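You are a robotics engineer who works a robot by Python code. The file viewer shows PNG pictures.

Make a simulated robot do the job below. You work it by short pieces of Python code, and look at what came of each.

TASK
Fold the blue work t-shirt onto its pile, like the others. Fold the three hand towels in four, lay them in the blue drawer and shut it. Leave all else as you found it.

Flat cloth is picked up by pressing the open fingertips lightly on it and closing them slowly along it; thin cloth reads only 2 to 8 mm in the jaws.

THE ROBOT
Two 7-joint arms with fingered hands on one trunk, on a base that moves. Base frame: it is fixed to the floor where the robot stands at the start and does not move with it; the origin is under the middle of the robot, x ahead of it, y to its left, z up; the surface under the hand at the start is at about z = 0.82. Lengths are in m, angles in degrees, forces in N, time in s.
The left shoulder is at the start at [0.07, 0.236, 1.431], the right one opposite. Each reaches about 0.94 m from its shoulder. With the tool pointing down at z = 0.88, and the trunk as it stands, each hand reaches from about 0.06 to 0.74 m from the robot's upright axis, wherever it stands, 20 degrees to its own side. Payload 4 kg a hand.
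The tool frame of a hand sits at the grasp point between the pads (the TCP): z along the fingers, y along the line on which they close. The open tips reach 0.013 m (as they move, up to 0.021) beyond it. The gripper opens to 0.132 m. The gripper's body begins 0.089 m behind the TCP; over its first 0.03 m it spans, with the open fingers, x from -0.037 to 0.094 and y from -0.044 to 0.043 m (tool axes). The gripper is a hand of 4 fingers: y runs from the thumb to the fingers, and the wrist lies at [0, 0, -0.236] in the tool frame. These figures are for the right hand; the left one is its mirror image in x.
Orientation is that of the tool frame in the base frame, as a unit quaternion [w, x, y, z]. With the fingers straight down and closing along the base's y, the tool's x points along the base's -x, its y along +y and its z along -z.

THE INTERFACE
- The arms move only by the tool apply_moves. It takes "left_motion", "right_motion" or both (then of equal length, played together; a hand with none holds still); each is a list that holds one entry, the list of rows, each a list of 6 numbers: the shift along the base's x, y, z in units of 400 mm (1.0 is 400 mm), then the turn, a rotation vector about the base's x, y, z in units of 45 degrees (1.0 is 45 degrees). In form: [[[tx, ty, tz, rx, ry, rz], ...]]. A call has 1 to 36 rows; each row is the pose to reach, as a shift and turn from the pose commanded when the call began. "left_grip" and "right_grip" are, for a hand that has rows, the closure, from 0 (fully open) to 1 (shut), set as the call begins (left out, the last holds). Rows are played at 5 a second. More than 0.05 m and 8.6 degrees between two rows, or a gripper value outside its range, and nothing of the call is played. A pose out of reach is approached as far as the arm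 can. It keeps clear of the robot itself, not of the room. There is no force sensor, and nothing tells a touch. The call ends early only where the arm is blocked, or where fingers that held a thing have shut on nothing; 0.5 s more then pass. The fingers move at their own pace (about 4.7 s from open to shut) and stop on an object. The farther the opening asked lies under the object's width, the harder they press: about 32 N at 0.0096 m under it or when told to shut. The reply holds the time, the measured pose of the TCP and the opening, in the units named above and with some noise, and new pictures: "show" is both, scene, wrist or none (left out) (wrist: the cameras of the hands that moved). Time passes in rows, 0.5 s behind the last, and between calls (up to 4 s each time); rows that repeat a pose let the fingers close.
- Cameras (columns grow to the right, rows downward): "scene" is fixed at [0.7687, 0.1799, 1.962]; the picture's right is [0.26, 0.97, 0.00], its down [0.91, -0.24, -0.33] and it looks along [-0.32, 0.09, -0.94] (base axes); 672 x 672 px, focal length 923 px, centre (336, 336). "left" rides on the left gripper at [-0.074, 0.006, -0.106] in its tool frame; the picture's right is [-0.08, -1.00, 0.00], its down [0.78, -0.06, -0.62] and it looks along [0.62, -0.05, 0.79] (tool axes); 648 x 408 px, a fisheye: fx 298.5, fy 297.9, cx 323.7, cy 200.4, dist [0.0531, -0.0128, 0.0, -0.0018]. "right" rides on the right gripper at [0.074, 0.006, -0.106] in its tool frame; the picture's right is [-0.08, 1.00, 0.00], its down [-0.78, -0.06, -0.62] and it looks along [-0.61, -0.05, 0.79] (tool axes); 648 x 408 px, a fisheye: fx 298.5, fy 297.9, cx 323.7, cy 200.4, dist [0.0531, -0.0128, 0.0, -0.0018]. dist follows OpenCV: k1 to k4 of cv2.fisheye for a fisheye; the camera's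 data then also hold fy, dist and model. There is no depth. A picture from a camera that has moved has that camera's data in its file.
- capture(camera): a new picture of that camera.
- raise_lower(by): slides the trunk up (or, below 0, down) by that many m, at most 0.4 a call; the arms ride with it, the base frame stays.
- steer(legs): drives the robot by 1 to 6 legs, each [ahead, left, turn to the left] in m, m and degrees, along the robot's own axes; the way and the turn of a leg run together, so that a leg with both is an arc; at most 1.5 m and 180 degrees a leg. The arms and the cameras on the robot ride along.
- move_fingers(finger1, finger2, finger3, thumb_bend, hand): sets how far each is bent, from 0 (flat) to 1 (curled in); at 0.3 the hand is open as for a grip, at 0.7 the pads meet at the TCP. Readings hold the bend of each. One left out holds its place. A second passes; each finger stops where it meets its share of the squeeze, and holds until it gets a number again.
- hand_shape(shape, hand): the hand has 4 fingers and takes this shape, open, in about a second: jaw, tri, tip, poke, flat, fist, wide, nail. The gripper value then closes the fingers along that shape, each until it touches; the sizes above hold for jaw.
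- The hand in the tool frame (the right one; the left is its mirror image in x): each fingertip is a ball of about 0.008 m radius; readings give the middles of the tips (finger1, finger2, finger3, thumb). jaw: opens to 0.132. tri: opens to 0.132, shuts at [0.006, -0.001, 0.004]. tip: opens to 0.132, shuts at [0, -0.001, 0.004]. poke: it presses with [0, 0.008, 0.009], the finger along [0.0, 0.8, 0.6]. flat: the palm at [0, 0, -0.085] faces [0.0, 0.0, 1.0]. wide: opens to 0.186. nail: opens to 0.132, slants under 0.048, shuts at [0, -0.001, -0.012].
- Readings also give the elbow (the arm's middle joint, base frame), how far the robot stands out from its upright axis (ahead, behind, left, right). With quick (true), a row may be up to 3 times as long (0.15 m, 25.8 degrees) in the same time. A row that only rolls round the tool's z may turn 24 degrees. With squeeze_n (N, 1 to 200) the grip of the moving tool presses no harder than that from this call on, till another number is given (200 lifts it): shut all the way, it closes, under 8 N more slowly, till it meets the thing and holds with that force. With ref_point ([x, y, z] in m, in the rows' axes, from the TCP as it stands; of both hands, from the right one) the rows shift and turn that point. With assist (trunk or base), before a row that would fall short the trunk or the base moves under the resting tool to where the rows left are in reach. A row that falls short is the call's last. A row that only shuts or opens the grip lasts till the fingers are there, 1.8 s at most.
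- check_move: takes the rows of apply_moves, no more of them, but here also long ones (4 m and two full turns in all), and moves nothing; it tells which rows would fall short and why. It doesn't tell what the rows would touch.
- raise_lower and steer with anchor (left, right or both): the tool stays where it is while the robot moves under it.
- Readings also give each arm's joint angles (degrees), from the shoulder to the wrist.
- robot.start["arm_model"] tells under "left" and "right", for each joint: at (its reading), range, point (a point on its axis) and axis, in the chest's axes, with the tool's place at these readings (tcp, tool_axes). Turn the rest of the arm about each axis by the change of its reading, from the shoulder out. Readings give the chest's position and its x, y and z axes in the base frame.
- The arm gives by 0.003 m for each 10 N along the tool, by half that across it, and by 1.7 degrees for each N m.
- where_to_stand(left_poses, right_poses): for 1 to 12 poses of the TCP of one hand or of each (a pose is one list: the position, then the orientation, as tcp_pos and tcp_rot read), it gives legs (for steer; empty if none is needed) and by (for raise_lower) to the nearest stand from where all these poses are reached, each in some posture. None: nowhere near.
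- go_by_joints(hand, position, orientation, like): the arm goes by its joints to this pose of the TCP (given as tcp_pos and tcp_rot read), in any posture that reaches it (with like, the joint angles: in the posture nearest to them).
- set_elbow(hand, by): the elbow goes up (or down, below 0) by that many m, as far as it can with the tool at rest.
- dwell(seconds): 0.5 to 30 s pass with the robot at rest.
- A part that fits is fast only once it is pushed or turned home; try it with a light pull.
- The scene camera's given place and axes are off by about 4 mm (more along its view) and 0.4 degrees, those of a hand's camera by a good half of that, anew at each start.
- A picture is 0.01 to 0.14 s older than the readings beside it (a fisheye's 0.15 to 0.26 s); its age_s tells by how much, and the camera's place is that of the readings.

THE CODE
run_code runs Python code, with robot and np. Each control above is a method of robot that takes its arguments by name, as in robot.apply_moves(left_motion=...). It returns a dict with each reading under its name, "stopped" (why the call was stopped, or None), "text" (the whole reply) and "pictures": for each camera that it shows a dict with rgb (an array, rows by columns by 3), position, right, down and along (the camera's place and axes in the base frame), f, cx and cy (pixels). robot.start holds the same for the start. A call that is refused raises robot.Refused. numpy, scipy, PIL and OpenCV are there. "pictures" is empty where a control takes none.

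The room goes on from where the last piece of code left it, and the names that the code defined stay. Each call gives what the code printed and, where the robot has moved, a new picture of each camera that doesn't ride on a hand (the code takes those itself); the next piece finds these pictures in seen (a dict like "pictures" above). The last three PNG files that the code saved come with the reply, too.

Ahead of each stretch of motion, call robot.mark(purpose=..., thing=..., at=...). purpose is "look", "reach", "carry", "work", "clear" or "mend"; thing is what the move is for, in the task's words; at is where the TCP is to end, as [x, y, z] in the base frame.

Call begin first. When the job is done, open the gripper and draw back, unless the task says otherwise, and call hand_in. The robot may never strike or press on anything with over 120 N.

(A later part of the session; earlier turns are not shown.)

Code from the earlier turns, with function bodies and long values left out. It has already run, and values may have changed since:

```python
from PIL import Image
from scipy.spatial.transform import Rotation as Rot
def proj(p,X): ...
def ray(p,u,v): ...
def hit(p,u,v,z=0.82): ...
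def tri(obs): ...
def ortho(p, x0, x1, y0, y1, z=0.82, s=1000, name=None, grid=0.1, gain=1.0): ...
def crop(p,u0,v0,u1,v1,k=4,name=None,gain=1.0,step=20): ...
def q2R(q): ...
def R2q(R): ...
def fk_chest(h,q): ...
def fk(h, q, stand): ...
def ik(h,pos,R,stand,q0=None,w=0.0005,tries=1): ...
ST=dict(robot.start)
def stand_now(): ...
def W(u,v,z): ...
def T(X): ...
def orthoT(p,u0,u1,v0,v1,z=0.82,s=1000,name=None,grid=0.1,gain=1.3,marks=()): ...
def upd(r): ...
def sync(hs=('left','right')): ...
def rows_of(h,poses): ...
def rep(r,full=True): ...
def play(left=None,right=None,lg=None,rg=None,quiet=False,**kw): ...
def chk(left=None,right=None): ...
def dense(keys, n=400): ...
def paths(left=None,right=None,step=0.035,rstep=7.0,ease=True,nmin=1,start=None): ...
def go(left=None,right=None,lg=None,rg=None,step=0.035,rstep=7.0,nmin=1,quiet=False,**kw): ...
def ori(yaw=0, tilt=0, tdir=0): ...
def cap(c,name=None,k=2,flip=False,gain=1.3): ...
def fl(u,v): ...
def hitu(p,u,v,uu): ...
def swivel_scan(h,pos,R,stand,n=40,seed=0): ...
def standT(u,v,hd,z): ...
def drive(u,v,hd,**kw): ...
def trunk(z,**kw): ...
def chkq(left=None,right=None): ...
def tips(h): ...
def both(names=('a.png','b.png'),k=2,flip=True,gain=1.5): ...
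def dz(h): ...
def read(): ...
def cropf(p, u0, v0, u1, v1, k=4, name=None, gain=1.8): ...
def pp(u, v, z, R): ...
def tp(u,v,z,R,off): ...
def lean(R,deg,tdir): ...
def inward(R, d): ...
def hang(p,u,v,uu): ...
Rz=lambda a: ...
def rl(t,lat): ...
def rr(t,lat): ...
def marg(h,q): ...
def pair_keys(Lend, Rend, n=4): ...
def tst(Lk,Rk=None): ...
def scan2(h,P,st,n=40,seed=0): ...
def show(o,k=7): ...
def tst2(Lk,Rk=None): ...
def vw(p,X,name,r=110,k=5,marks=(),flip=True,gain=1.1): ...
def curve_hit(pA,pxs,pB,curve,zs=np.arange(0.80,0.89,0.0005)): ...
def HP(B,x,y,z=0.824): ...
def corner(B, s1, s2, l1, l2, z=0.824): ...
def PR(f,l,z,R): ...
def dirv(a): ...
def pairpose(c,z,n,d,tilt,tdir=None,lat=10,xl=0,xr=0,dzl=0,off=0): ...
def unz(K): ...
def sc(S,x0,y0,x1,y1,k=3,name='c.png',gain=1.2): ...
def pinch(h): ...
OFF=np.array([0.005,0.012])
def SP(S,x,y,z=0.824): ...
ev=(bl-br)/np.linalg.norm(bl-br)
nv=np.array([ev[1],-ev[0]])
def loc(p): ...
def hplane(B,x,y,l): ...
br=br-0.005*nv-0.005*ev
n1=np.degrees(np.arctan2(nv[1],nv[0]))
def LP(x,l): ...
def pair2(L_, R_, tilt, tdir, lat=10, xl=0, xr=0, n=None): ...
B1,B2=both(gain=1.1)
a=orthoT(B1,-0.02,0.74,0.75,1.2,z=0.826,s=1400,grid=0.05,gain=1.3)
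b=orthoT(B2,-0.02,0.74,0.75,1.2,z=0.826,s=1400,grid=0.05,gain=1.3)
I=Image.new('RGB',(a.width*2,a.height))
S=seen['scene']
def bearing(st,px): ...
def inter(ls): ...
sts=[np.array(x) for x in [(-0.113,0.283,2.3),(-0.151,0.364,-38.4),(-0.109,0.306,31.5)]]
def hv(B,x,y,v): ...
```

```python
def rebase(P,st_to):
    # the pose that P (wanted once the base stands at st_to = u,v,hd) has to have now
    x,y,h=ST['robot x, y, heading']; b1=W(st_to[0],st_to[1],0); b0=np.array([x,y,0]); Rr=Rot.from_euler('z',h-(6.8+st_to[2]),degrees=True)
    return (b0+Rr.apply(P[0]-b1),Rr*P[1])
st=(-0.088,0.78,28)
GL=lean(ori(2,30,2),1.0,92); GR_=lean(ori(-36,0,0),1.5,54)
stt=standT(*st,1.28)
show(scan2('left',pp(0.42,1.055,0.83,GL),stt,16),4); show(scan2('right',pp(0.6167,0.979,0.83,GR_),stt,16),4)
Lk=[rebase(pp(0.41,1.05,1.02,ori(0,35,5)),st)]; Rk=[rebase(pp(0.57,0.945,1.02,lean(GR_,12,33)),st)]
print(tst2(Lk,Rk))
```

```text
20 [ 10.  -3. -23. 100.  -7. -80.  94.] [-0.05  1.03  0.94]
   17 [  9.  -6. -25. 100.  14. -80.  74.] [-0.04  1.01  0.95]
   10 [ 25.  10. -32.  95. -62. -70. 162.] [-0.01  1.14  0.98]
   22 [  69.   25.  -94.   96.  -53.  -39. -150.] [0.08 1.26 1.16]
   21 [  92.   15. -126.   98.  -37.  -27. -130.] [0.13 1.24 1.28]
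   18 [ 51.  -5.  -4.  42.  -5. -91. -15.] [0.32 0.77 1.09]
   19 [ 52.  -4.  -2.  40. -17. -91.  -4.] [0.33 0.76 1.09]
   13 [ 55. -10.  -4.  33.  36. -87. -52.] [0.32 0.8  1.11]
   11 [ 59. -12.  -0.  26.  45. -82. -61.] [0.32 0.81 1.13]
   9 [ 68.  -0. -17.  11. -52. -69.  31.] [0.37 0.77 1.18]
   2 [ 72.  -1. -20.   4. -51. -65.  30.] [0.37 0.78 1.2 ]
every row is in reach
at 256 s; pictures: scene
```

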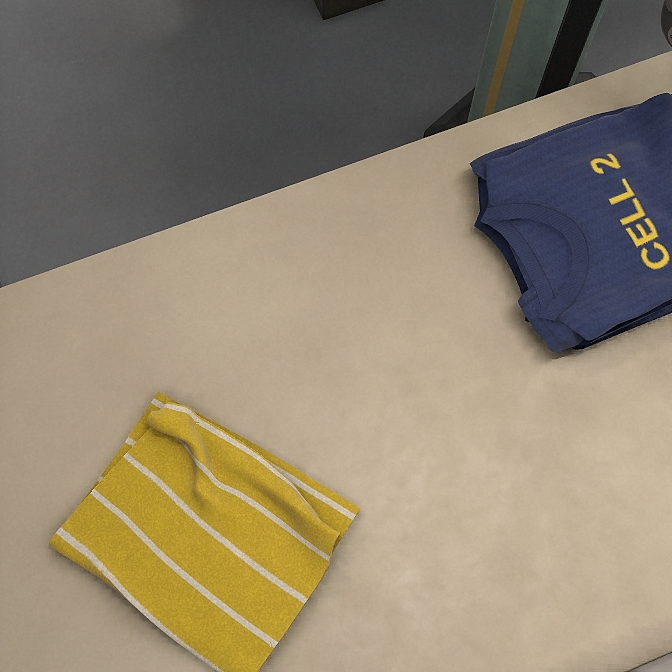

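```python
Lk=[rebase(pp(0.41,1.05,1.03,ori(0,38,5)),st)]; Rk=[rebase(pp(0.58,0.955,1.04,lean(GR_,16,33)),st)]
s=tst2(Lk,Rk); print(s)
if 'every' in s:
    go(Lk,Rk,lg=0.715,rg=0.715,rstep=8)
    r=drive(*st)
    if not r['stopped']:
        trunk(1.295)
        B1,B2=both(gain=1.3)
```

```text
every row is in reach
t=259.4 stopped=None
 L uvz=[0.3523 0.9284 1.0337] err_mm=[-1.6  1.4 -0.2] 0.3deg w=0.038 q=[15.7, 3.5, -21.5, 109.9, -60.8, -79.7, 148.4] elb=[-0.08  1.01  1.08]
 R uvz=[0.513  0.8162 1.0451] err_mm=[-1.5  2.8  0.3] 0.3deg w=0.0373 q=[32.7, -9.3, 8.3, 85.1, -45.5, -102.8, 13.3] elb=[0.16 0.65 1.14]
 base=[-0.0775, 0.8686, 28.6] chest z=1.4117 out=[0.78, 0.29, 0.31, 0.3]
t=261.3 stopped=None
 L uvz=[0.4078 1.0499 1.0338] err_mm=[0. 0. 0.] 0.0deg w=0.038 q=[15.8, 4.0, -22.1, 110.1, -60.3, -79.6, 148.6] elb=[-0.03  1.09  1.09]
 R uvz=[0.5789 0.9548 1.0456] err_mm=[0. 0. 0.] 0.0deg w=0.0373 q=[32.6, -9.4, 8.4, 85.3, -45.5, -102.9, 13.3] elb=[0.25 0.75 1.14]
 base=[-0.0044, 0.9435, 34.5] chest z=1.4117 out=[0.78, 0.29, 0.32, 0.3]
 leg [0.1   0.028 6.2  ] stand uv [-0.086  0.778  0.   ] 27.7
t=263.3 stopped=None
 L uvz=[0.4072 1.0491 0.9181] err_mm=[0. 0. 0.] 0.0deg w=0.038 q=[15.8, 3.8, -21.9, 110.1, -60.2, -79.6, 148.4] elb=[-0.03  1.09  0.97]
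 R uvz=[0.5783 0.9537 0.9296] err_mm=[0. 0. 0.] 0.0deg w=0.0373 q=[32.6, -9.4, 8.4, 85.3, -45.5, -102.9, 13.2] elb=[0.25 0.75 1.02]
 base=[-0.0045, 0.9434, 34.5] chest z=1.2954 out=[0.78, 0.29, 0.31, 0.3]
at 263 s; pictures: scene, a.png, b.png
```

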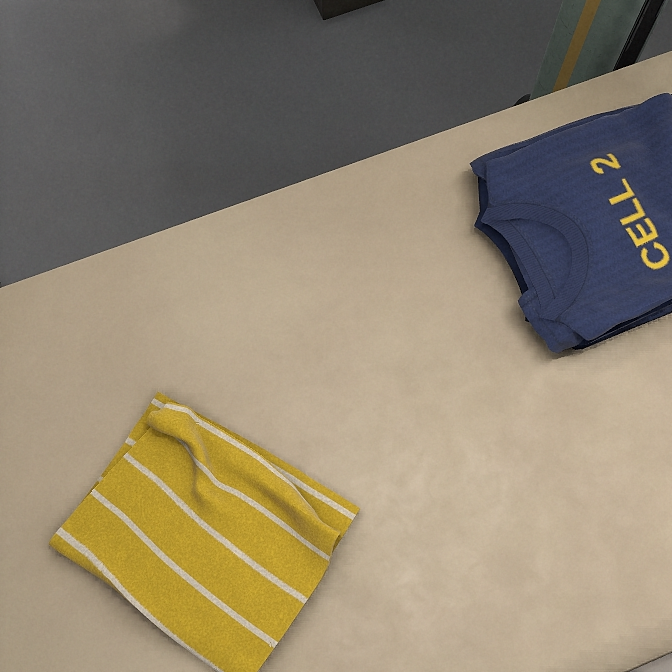

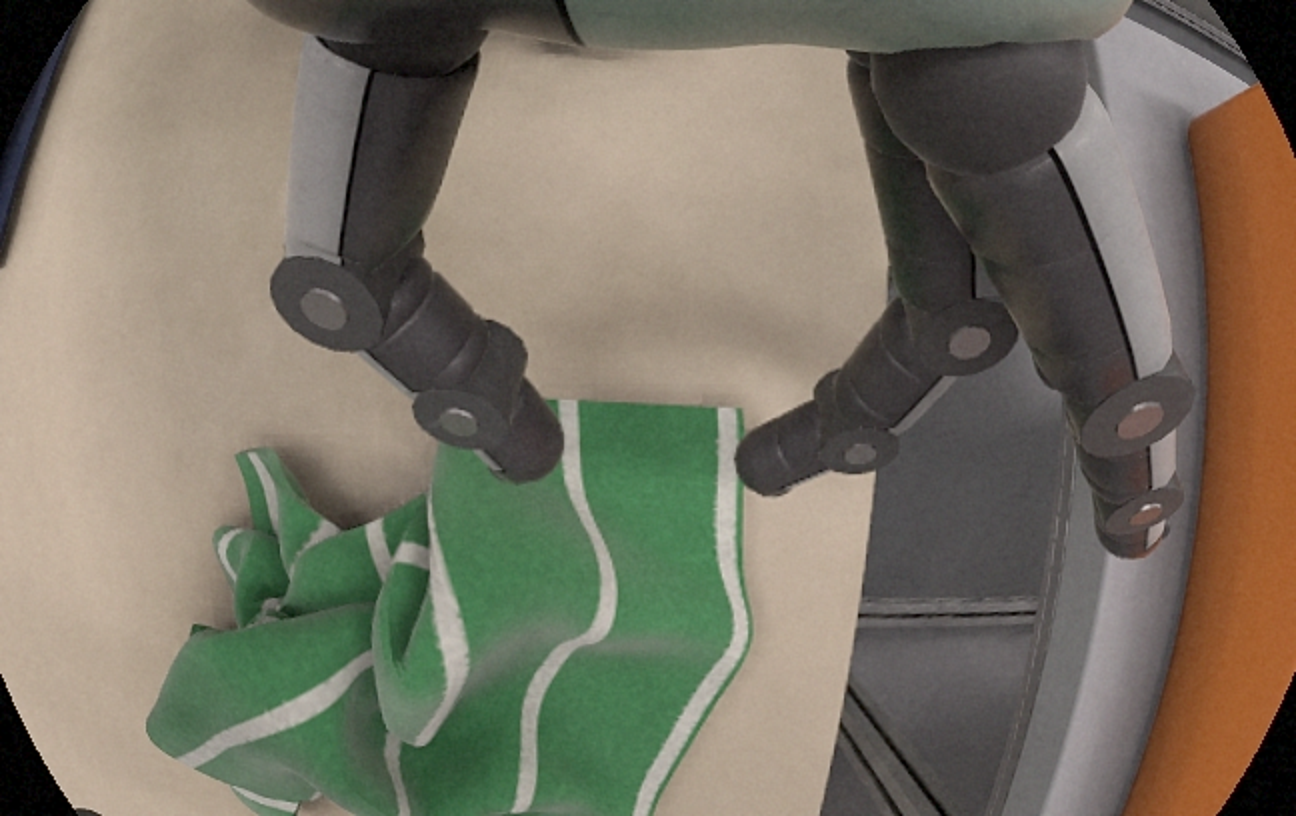

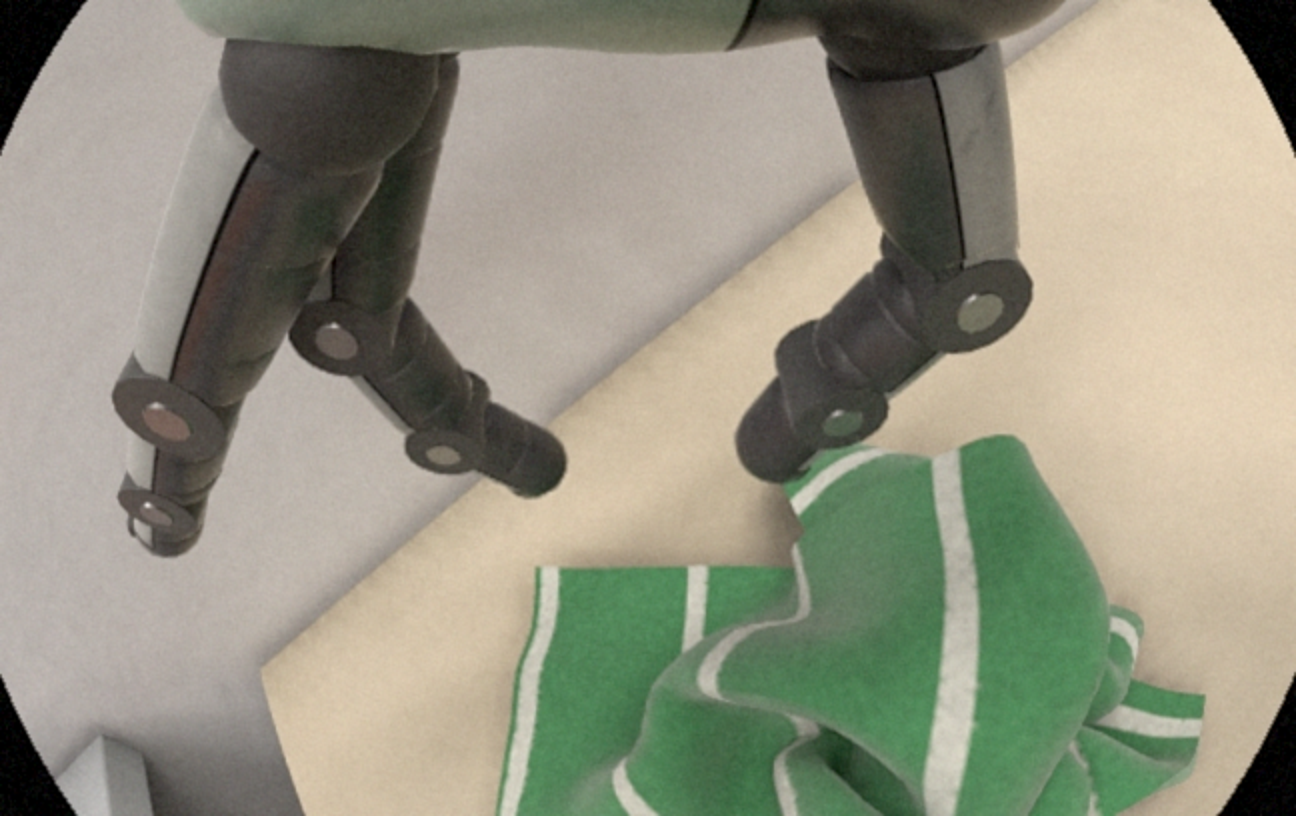

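```python
CL,eL,nL=corner(B1,(742,410),(740,520),(742,409),(560,400))
CR,eR,nR=corner(B2,(536,567),(524,655),(536,567),(780,567))
print('wall',[HP(B2,*p,0.82).round(4) for p in [(262,668),(480,485),(700,300)]])
pl_=CL+0.018*eL+0.0325*nL; pr_=CR+0.018*eR+0.0325*nR; print(pl_,pr_)
GL=lean(ori(0,28,0),2.0,90); GR_=lean(ori(-40,0,0),2.0,50)
Lk=[pp(*pl_,0.865,lean(GL,3,0)),pp(*pl_,0.829,GL)]; Rk=[pp(*(pr_-[0.004,0.002]),0.885,lean(GR_,3,33)),pp(*pr_,0.829,GR_)]
for P in Rk:
    print(T(P[0]+P[1].apply([[0.023,0.111,-0.04],[-0.023,0.111,-0.04],[-0.023,0.103,-0.012]])).round(3))
print(tst2(Lk,Rk))
```

```text
corner [0.3963 1.0843] edge dir 3.7 side dir -88.5
corner [0.659  0.9922] edge dir 138.8 side dir -138.8
wall [array([0.7278, 1.1423]), array([0.7263, 0.9886]), array([0.7308, 0.8284])]
[0.41513272 1.05295403] [0.62102629 0.98262707]
[[0.667 1.078 0.939]
 [0.703 1.048 0.94 ]
 [0.699 1.044 0.911]]
[[0.674 1.081 0.878]
 [0.709 1.052 0.878]
 [0.704 1.046 0.85 ]]
every row is in reach
at 263 s; pictures: scene
```

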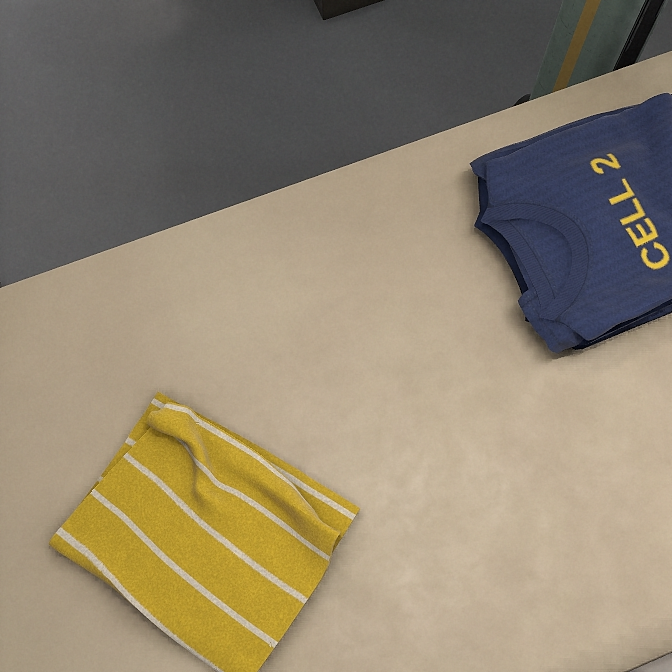

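```python
go(Lk,Rk,step=0.025); print(dz('left'),dz('right')); print(tips('left').round(4)); print(tips('right').round(4))
B1,B2=both(gain=1.3)
```

```text
t=265.0 stopped=None
 L uvz=[0.4133 1.0522 0.8371] err_mm=[ 0.5 -0.6  3.7] 0.6deg w=0.0376 q=[18.0, 4.5, -25.4, 95.9, -52.0, -76.1, 141.7] elb=[-0.02  1.1   0.97]
 R uvz=[0.6214 0.9831 0.8399] err_mm=[0.5 0.6 5.9] 0.3deg w=0.0383 q=[53.8, -2.5, -3.5, 35.0, -29.5, -86.4, 11.7] elb=[0.34 0.76 1.12]
 base=[-0.0046, 0.9433, 34.5] chest z=1.2954 out=[0.84, 0.29, 0.32, 0.3]
3.687951374790943 5.9030458649045325
[[0.4281 1.1544 0.8615]
 [0.4161 1.0799 0.8342]
 [0.3882 1.1543 0.8397]
 [0.4141 1.0243 0.8337]]
[[0.67   1.0765 0.855 ]
 [0.6394 1.0041 0.8359]
 [0.7052 1.0467 0.8564]
 [0.6044 0.9635 0.8358]]
at 265 s; pictures: scene, a.png, b.png
```

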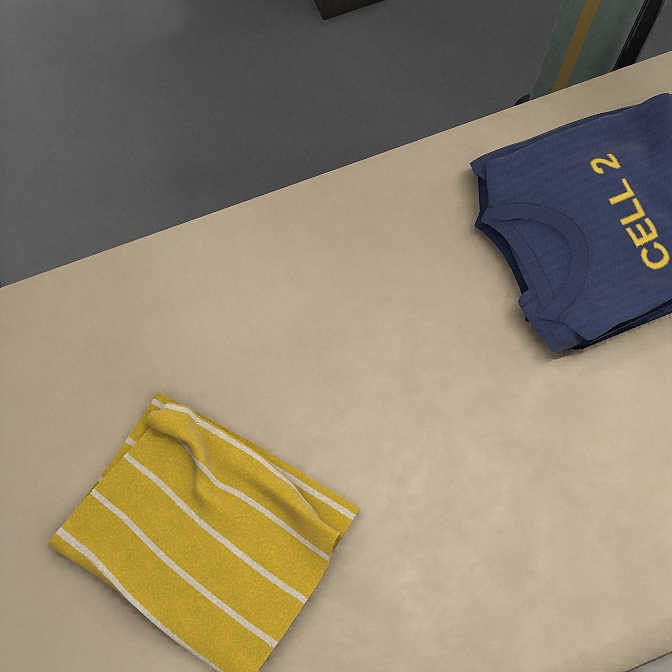

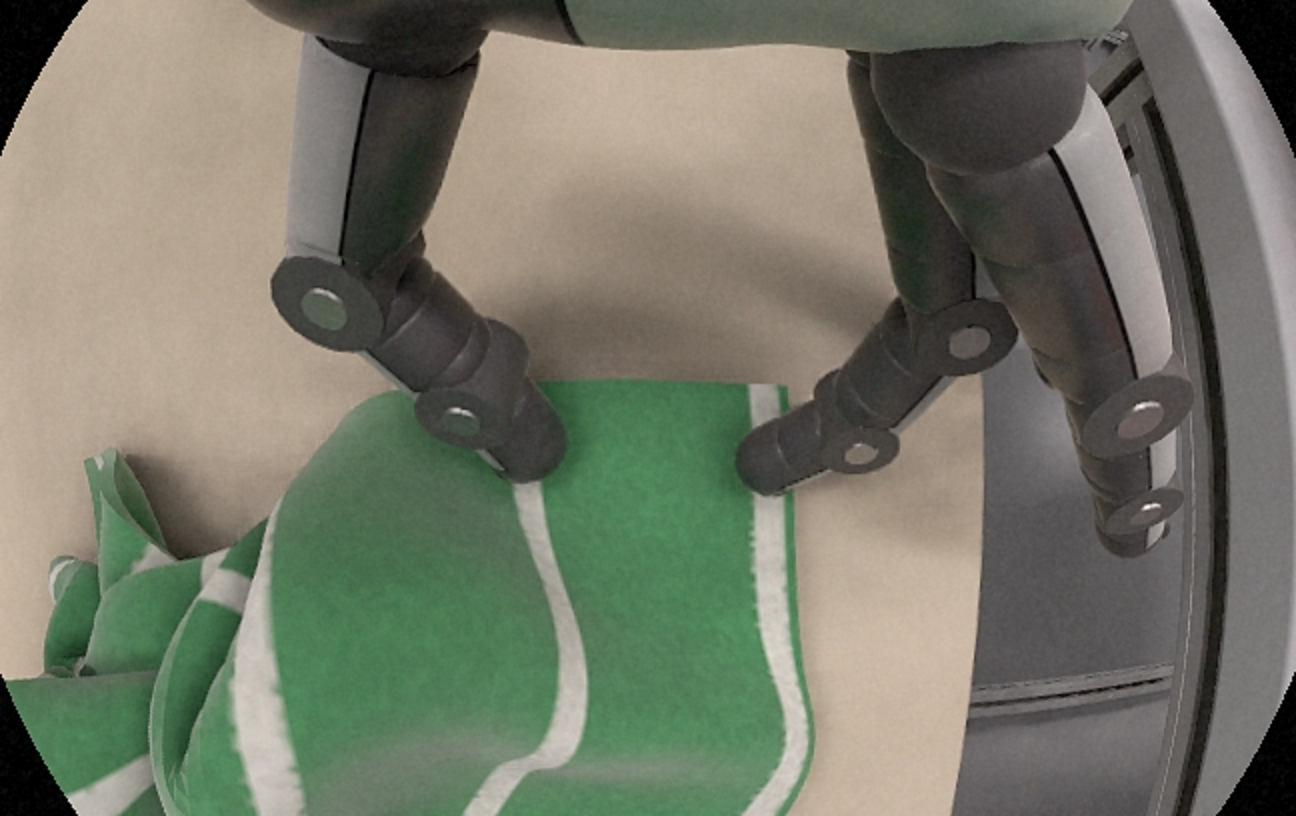

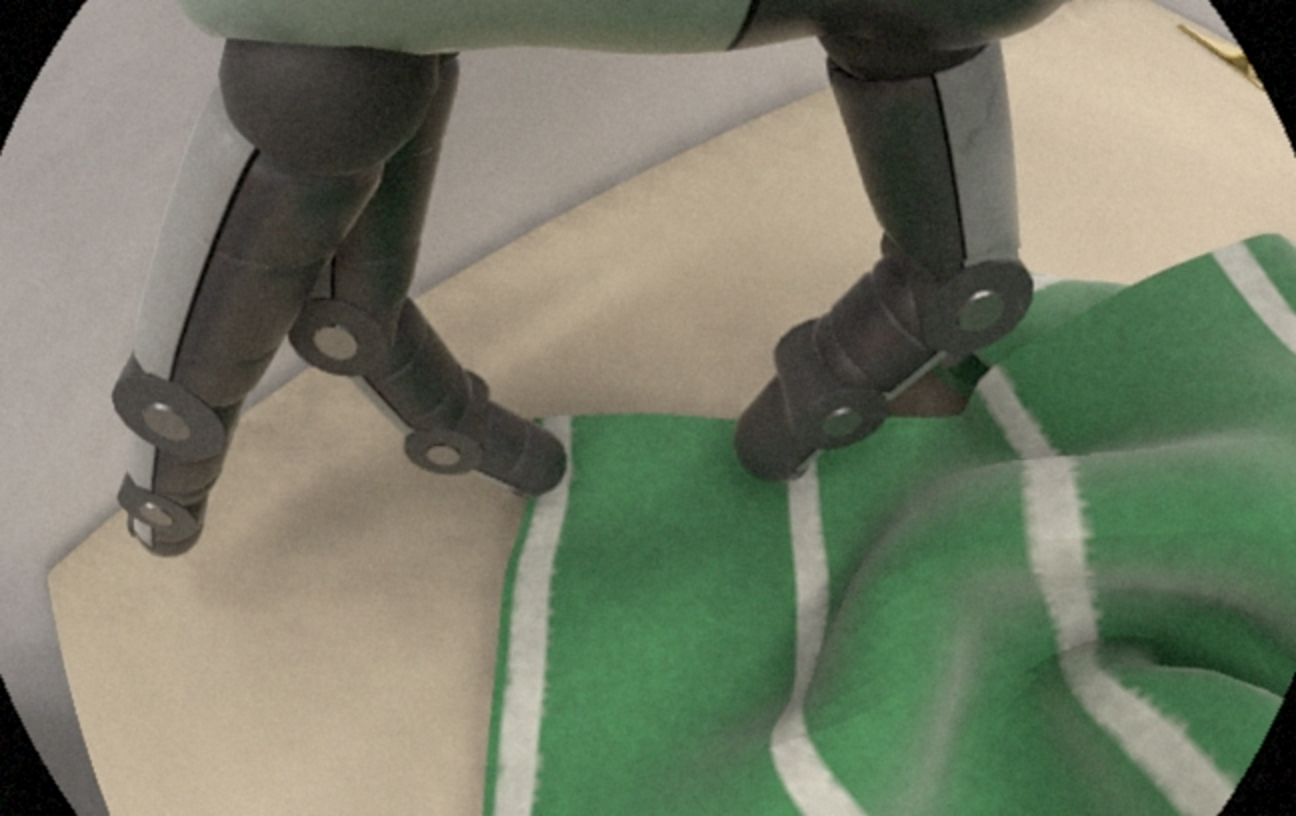

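```python
PL=pp(*pl_,0.8295,GL); PR_=pp(*pr_,0.831,GR_)
play([PL]*8,[PR_]*8,lg=1.0,rg=1.0,squeeze_n=14)
B1,B2=both(gain=1.3)
```

```text
t=267.1 stopped=None
 L uvz=[0.4135 1.0519 0.8374] err_mm=[ 0.7 -0.9  3.5] 0.5deg w=0.0003 q=[18.0, 4.4, -25.3, 96.0, -52.1, -76.3, 141.6] elb=[-0.02  1.1   0.97]
 R uvz=[0.6229 0.9841 0.8407] err_mm=[2.  1.6 4.7] 0.4deg w=0.0013 q=[53.9, -2.5, -3.5, 35.1, -29.5, -86.4, 11.7] elb=[0.34 0.76 1.12]
 base=[-0.0045, 0.9434, 34.5] chest z=1.2951 out=[0.84, 0.29, 0.32, 0.3]
at 267 s; pictures: scene, a.png, b.png
```

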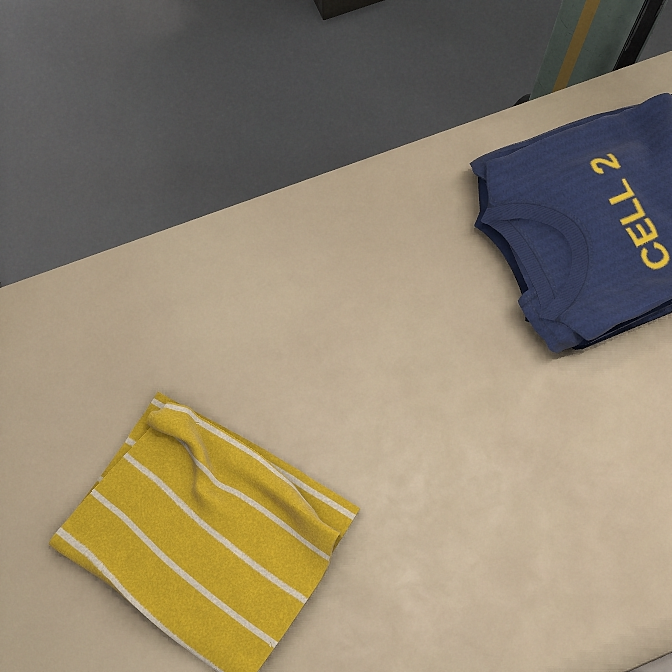

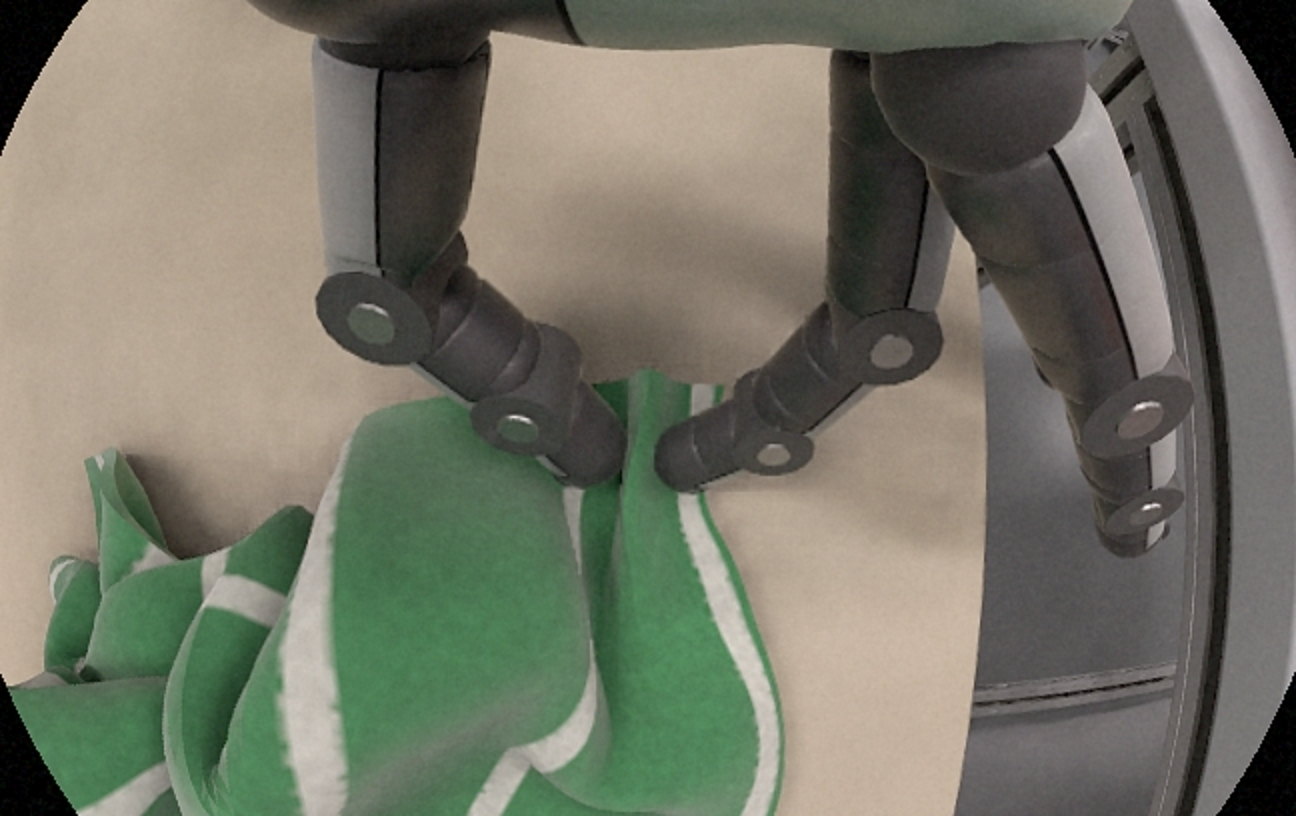

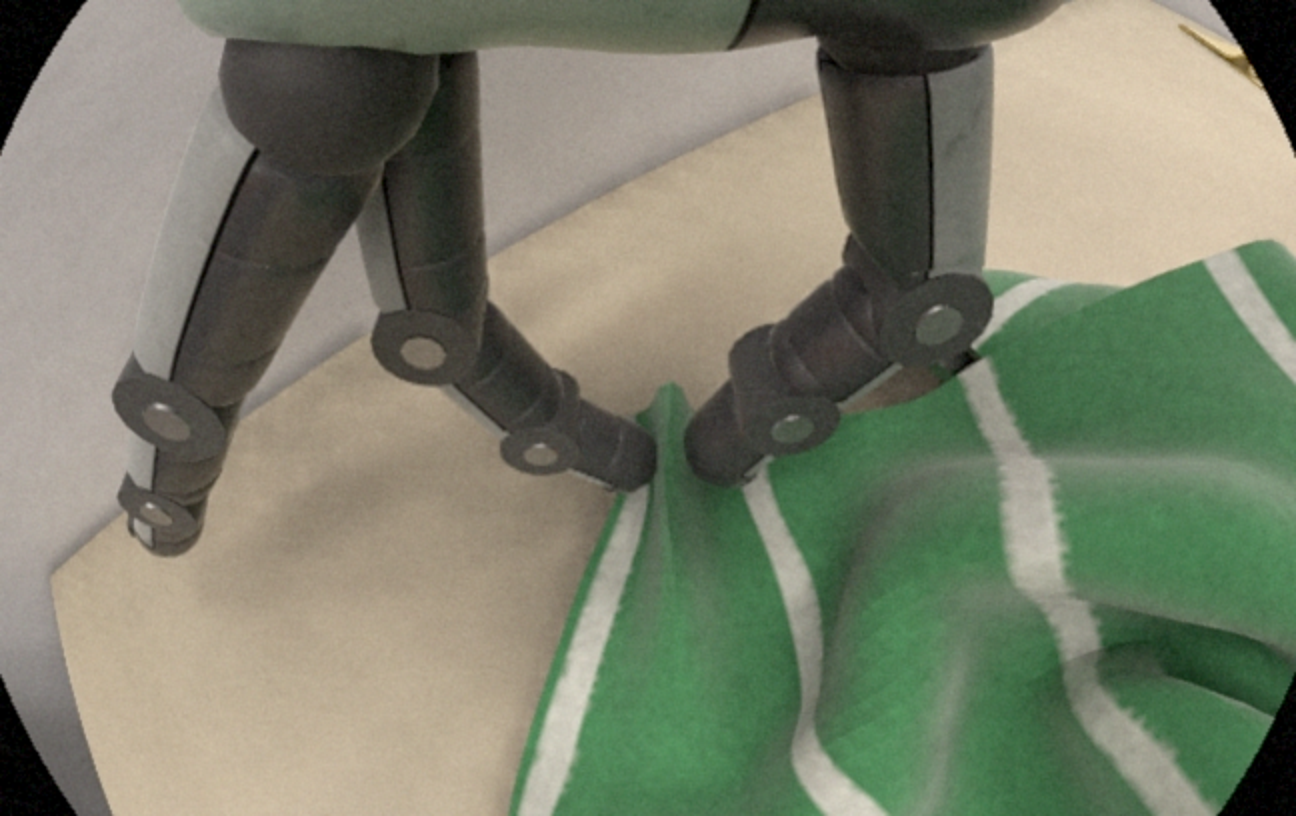

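```python
robot.mark(purpose='carry',thing='green hand towel',at=[float(x) for x in W(0.27,0.0,1.29)])
go([pp(*(pl_+[0,-0.003]),0.862,GL)],[pp(*(pr_+[-0.008,-0.008]),0.862,GR_)],nmin=3)
B1,B2=both(gain=1.3)
```

```text
t=268.2 stopped=None
 L uvz=[0.4134 1.0493 0.8649] err_mm=[ 0.6 -0.5 -1.5] 0.2deg w=0.0 q=[16.2, -2.7, -17.7, 98.8, -58.4, -83.9, 139.3] elb=[-0.01  1.06  0.97]
 R uvz=[0.6143 0.9747 0.8662] err_mm=[ 1.4  0.2 -0.8] 0.2deg w=0.0026 q=[49.8, -3.6, 1.6, 46.7, -34.6, -95.1, 14.1] elb=[0.33 0.76 1.09]
 base=[-0.0046, 0.9434, 34.5] chest z=1.2949 out=[0.81, 0.29, 0.3, 0.3]
at 268 s; pictures: scene, a.png, b.png
```

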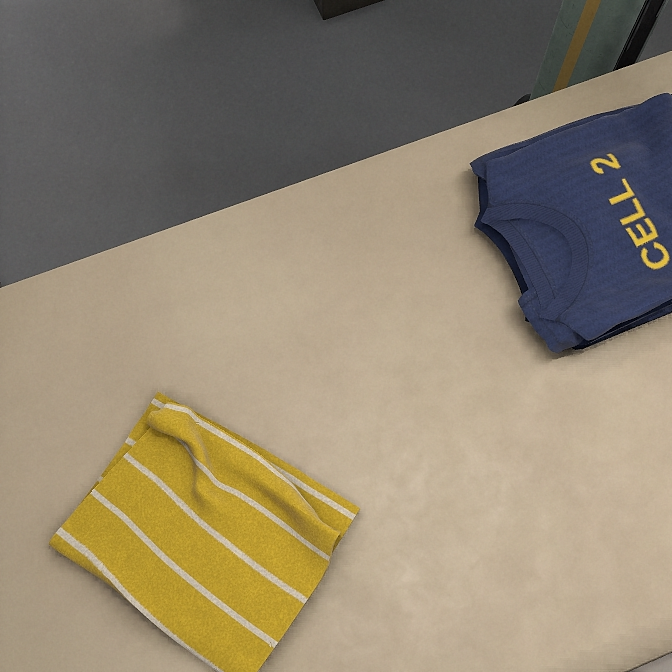

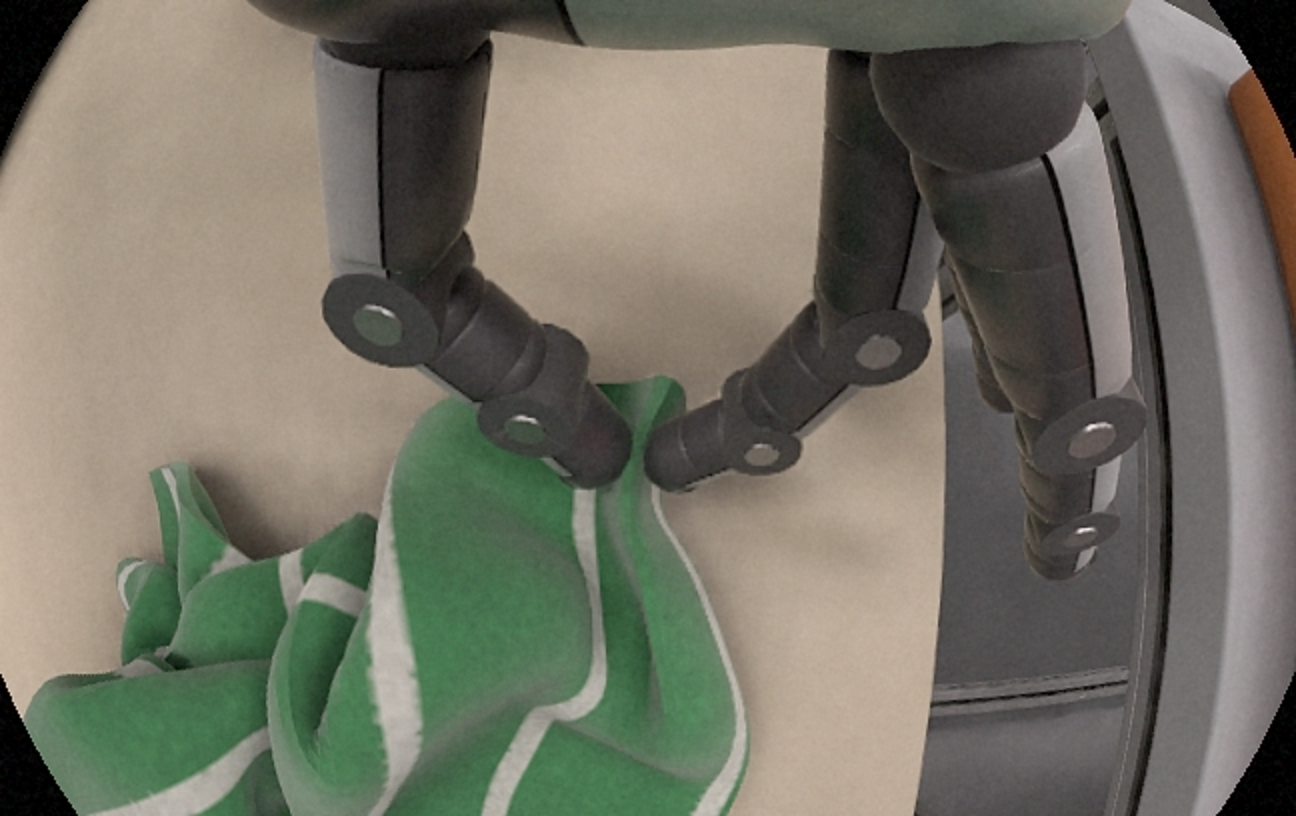

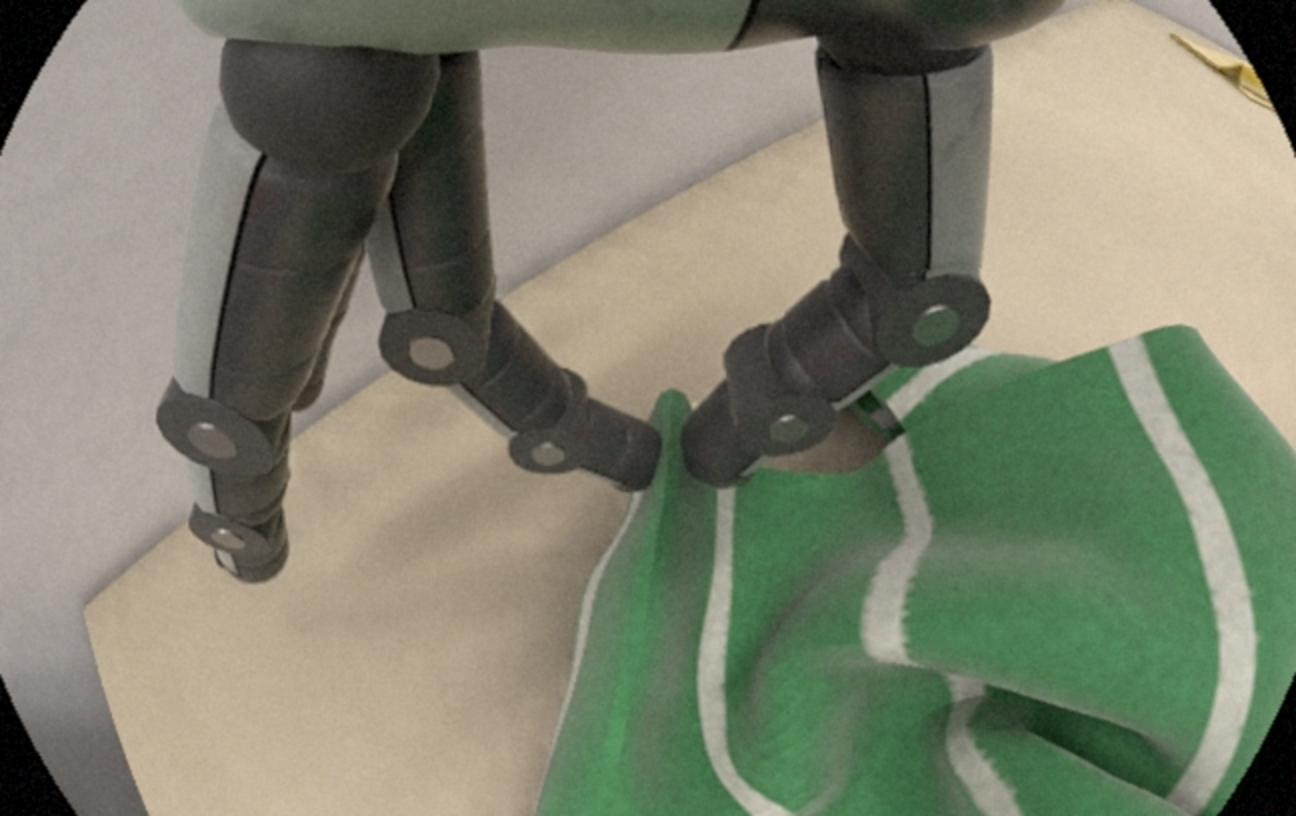

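```python
B1,B2=both(gain=1.5)
for n in 'ab':
    im=Image.open(n+'.png').crop((430,300,900,620)); im.resize((im.width*5//2,im.height*5//2),Image.BICUBIC).save(n+'.png')
print(ST['left_bend'],ST['left_fingertips'],ST['right_bend'],ST['right_fingertips'])
for z in (0.824,0.84,0.855): print(z,HP(B1,600,383,z),HP(B1,583,520,z),HP(B1,660,376,z))
```

```text
[0.17, 0.71, 0.18, 0.68] [[-0.0228, 0.0872, -0.0003], [0.0007, 0.0057, 0.0063], [0.0229, 0.0854, -0.0003], [-0.0003, -0.0128, 0.0036]] [0.21, 0.71, 0.16, 0.66] [[0.0219, 0.0831, 0.0021], [0.0005, 0.0041, 0.0051], [-0.023, 0.0883, -0.0007], [0.0002, -0.0149, 0.0025]]
0.824 [0.39184141 1.03440891] [0.43154171 1.03263099] [0.38864178 1.05164883]
0.84 [0.39541334 1.03599687] [0.43134611 1.03438767] [0.39251735 1.05160074]
0.855 [0.39876202 1.03748559] [0.43116273 1.03603456] [0.39615069 1.05155565]
at 268 s; pictures: a.png, b.png
```

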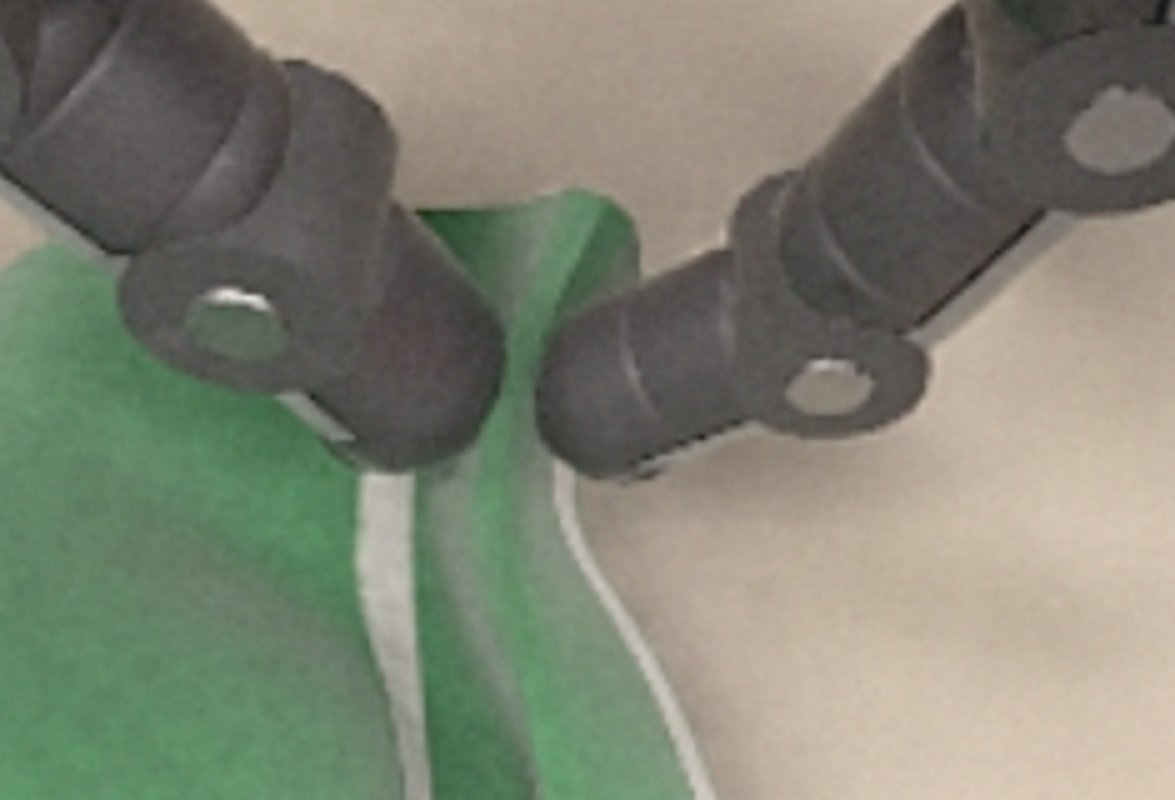

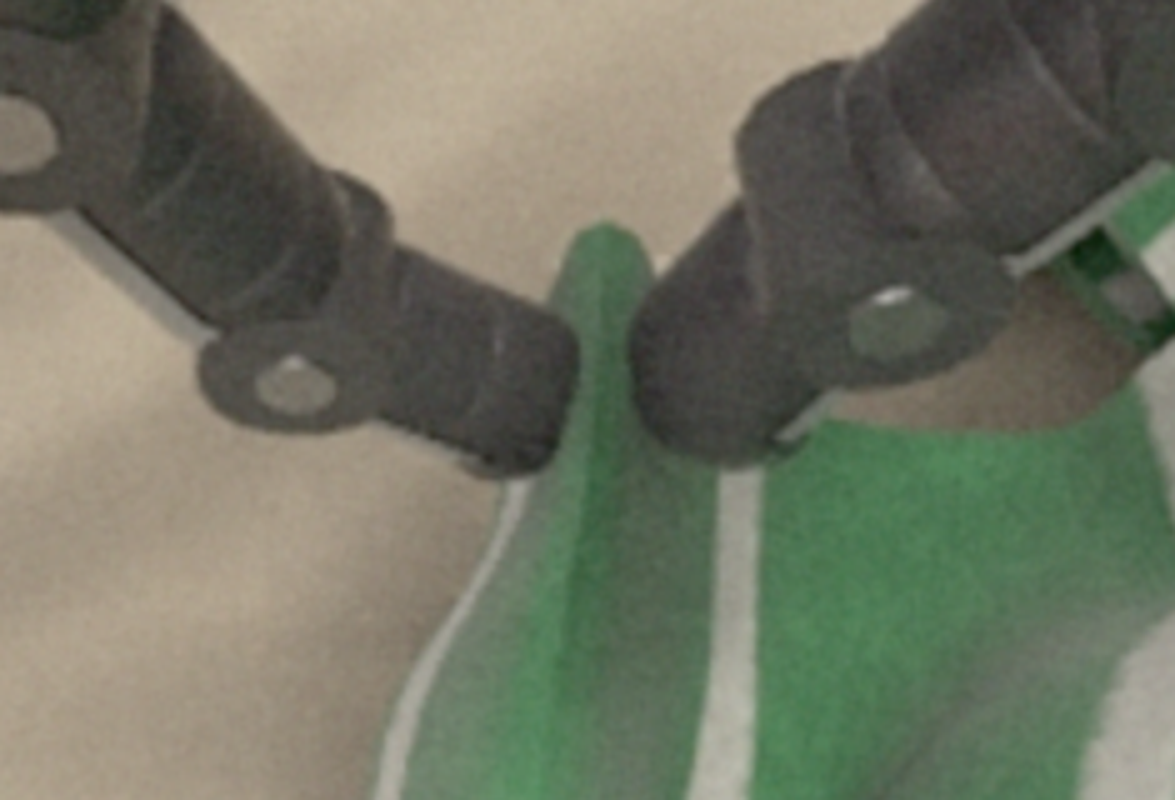

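```python
trunk(1.46)
B1,B2=both(gain=1.3)
pl,pr=pinch('left'),pinch('right'); print(pl,pr,np.degrees(np.arctan2(*(pl-pr)[1::-1]))-90)
K=[pairpose((0.50,1.02),1.13,52,0.232,38,32,lat=12),pairpose((0.48,1.04),1.24,36,0.242,55,30,lat=14),pairpose((0.475,1.05),1.335,24,0.245,68,26,lat=16)]
print(tst2(*unz(K)))
```

```text
t=270.8 stopped=None
 L uvz=[0.4142 1.0503 1.0294] err_mm=[0. 0. 0.] 0.0deg w=0.0 q=[16.7, -2.2, -18.0, 98.5, -60.2, -83.5, 141.5] elb=[-0.01  1.06  1.14]
 R uvz=[0.6146 0.9755 1.0306] err_mm=[0. 0. 0.] 0.0deg w=0.0026 q=[50.0, -3.5, 1.6, 46.2, -36.2, -94.9, 15.6] elb=[0.33 0.76 1.26]
 base=[-0.0046, 0.9434, 34.5] chest z=1.4602 out=[0.8, 0.29, 0.3, 0.3]
[0.41653054 1.05049625 1.02499   ] [0.61474785 0.97562012 1.02560325] 69.30605953596984
left hand would fall short: row 12, 13, 14 (row 12: the arm would meet the robot's body; short by 0.012 m and 2.0 degrees)
at 272 s; pictures: scene, a.png, b.png
```

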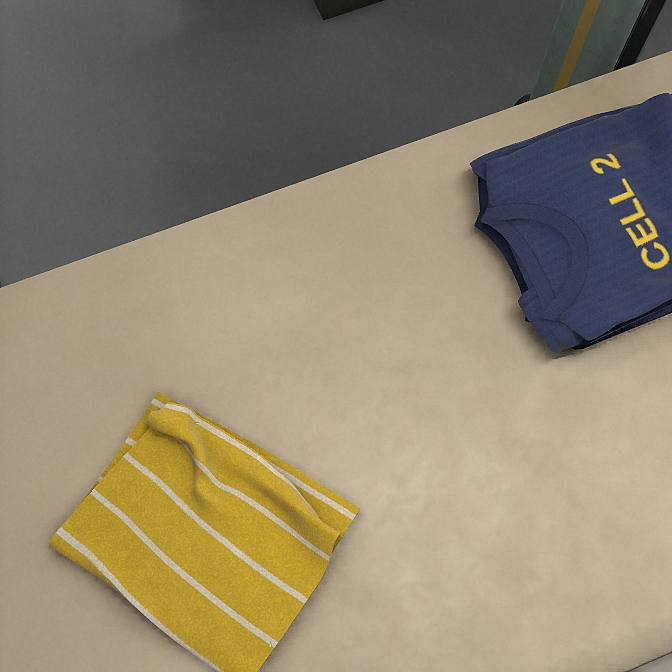

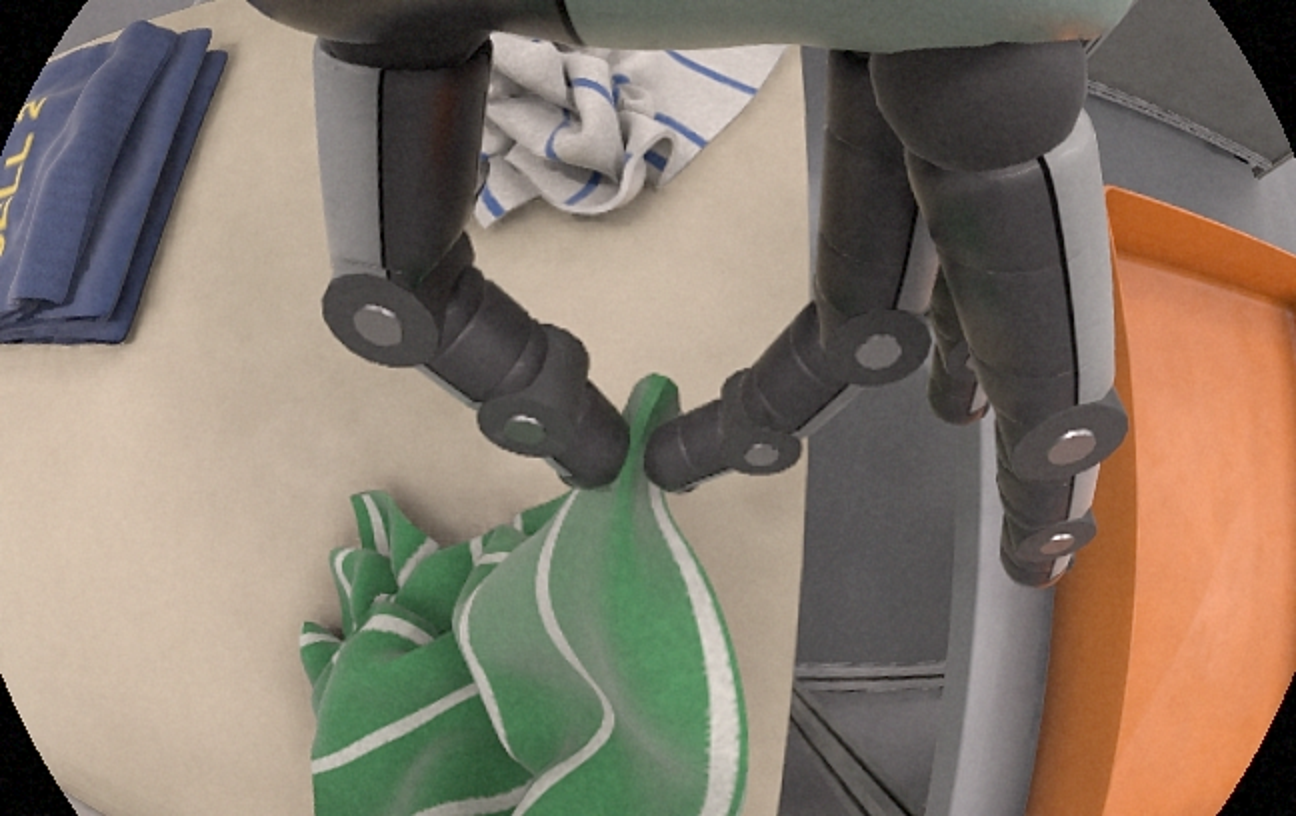

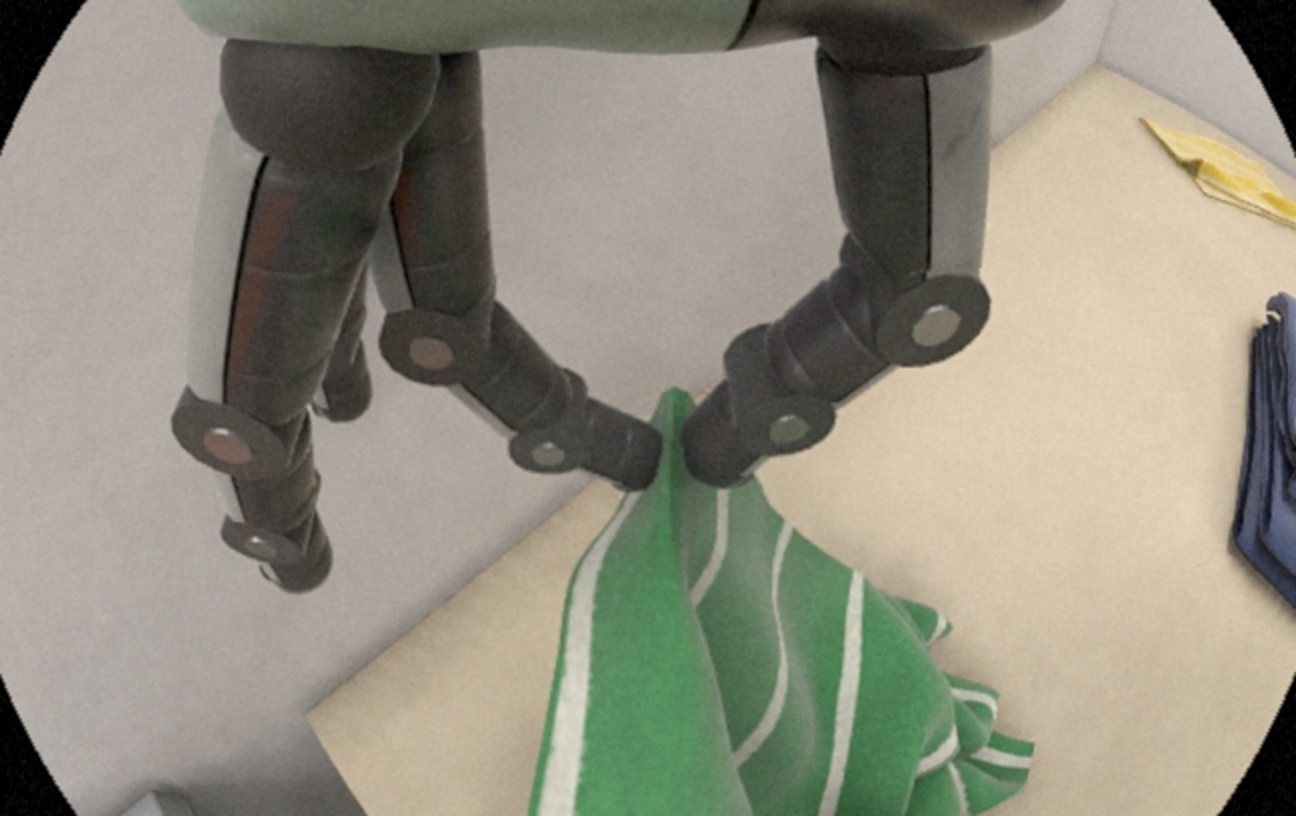

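```python
for cu,cv,n_,tl,lat,td in [(0.53,1.03,22,68,16,26),(0.53,1.05,24,68,8,28),(0.53,1.05,24,78,16,28),(0.53,1.02,18,75,8,26)]:
    K=[pairpose((0.52,1.02),1.13,52,0.232,42,36,lat=10),pairpose((0.525,(1.02+cv)/2),1.24,36,0.242,tl-10,32,lat=(10+lat)/2),pairpose((cu,cv),1.335,n_,0.245,tl,td,lat=lat)]
    print(cu,cv,n_,tl,lat,td,tst2(*unz(K)))
```

```text
0.53 1.03 22 68 16 26 every row is in reach
0.53 1.05 24 68 8 28 every row is in reach
0.53 1.05 24 78 16 28 every row is in reach
0.53 1.02 18 75 8 26 every row is in reach
at 276 s; pictures: scene
```

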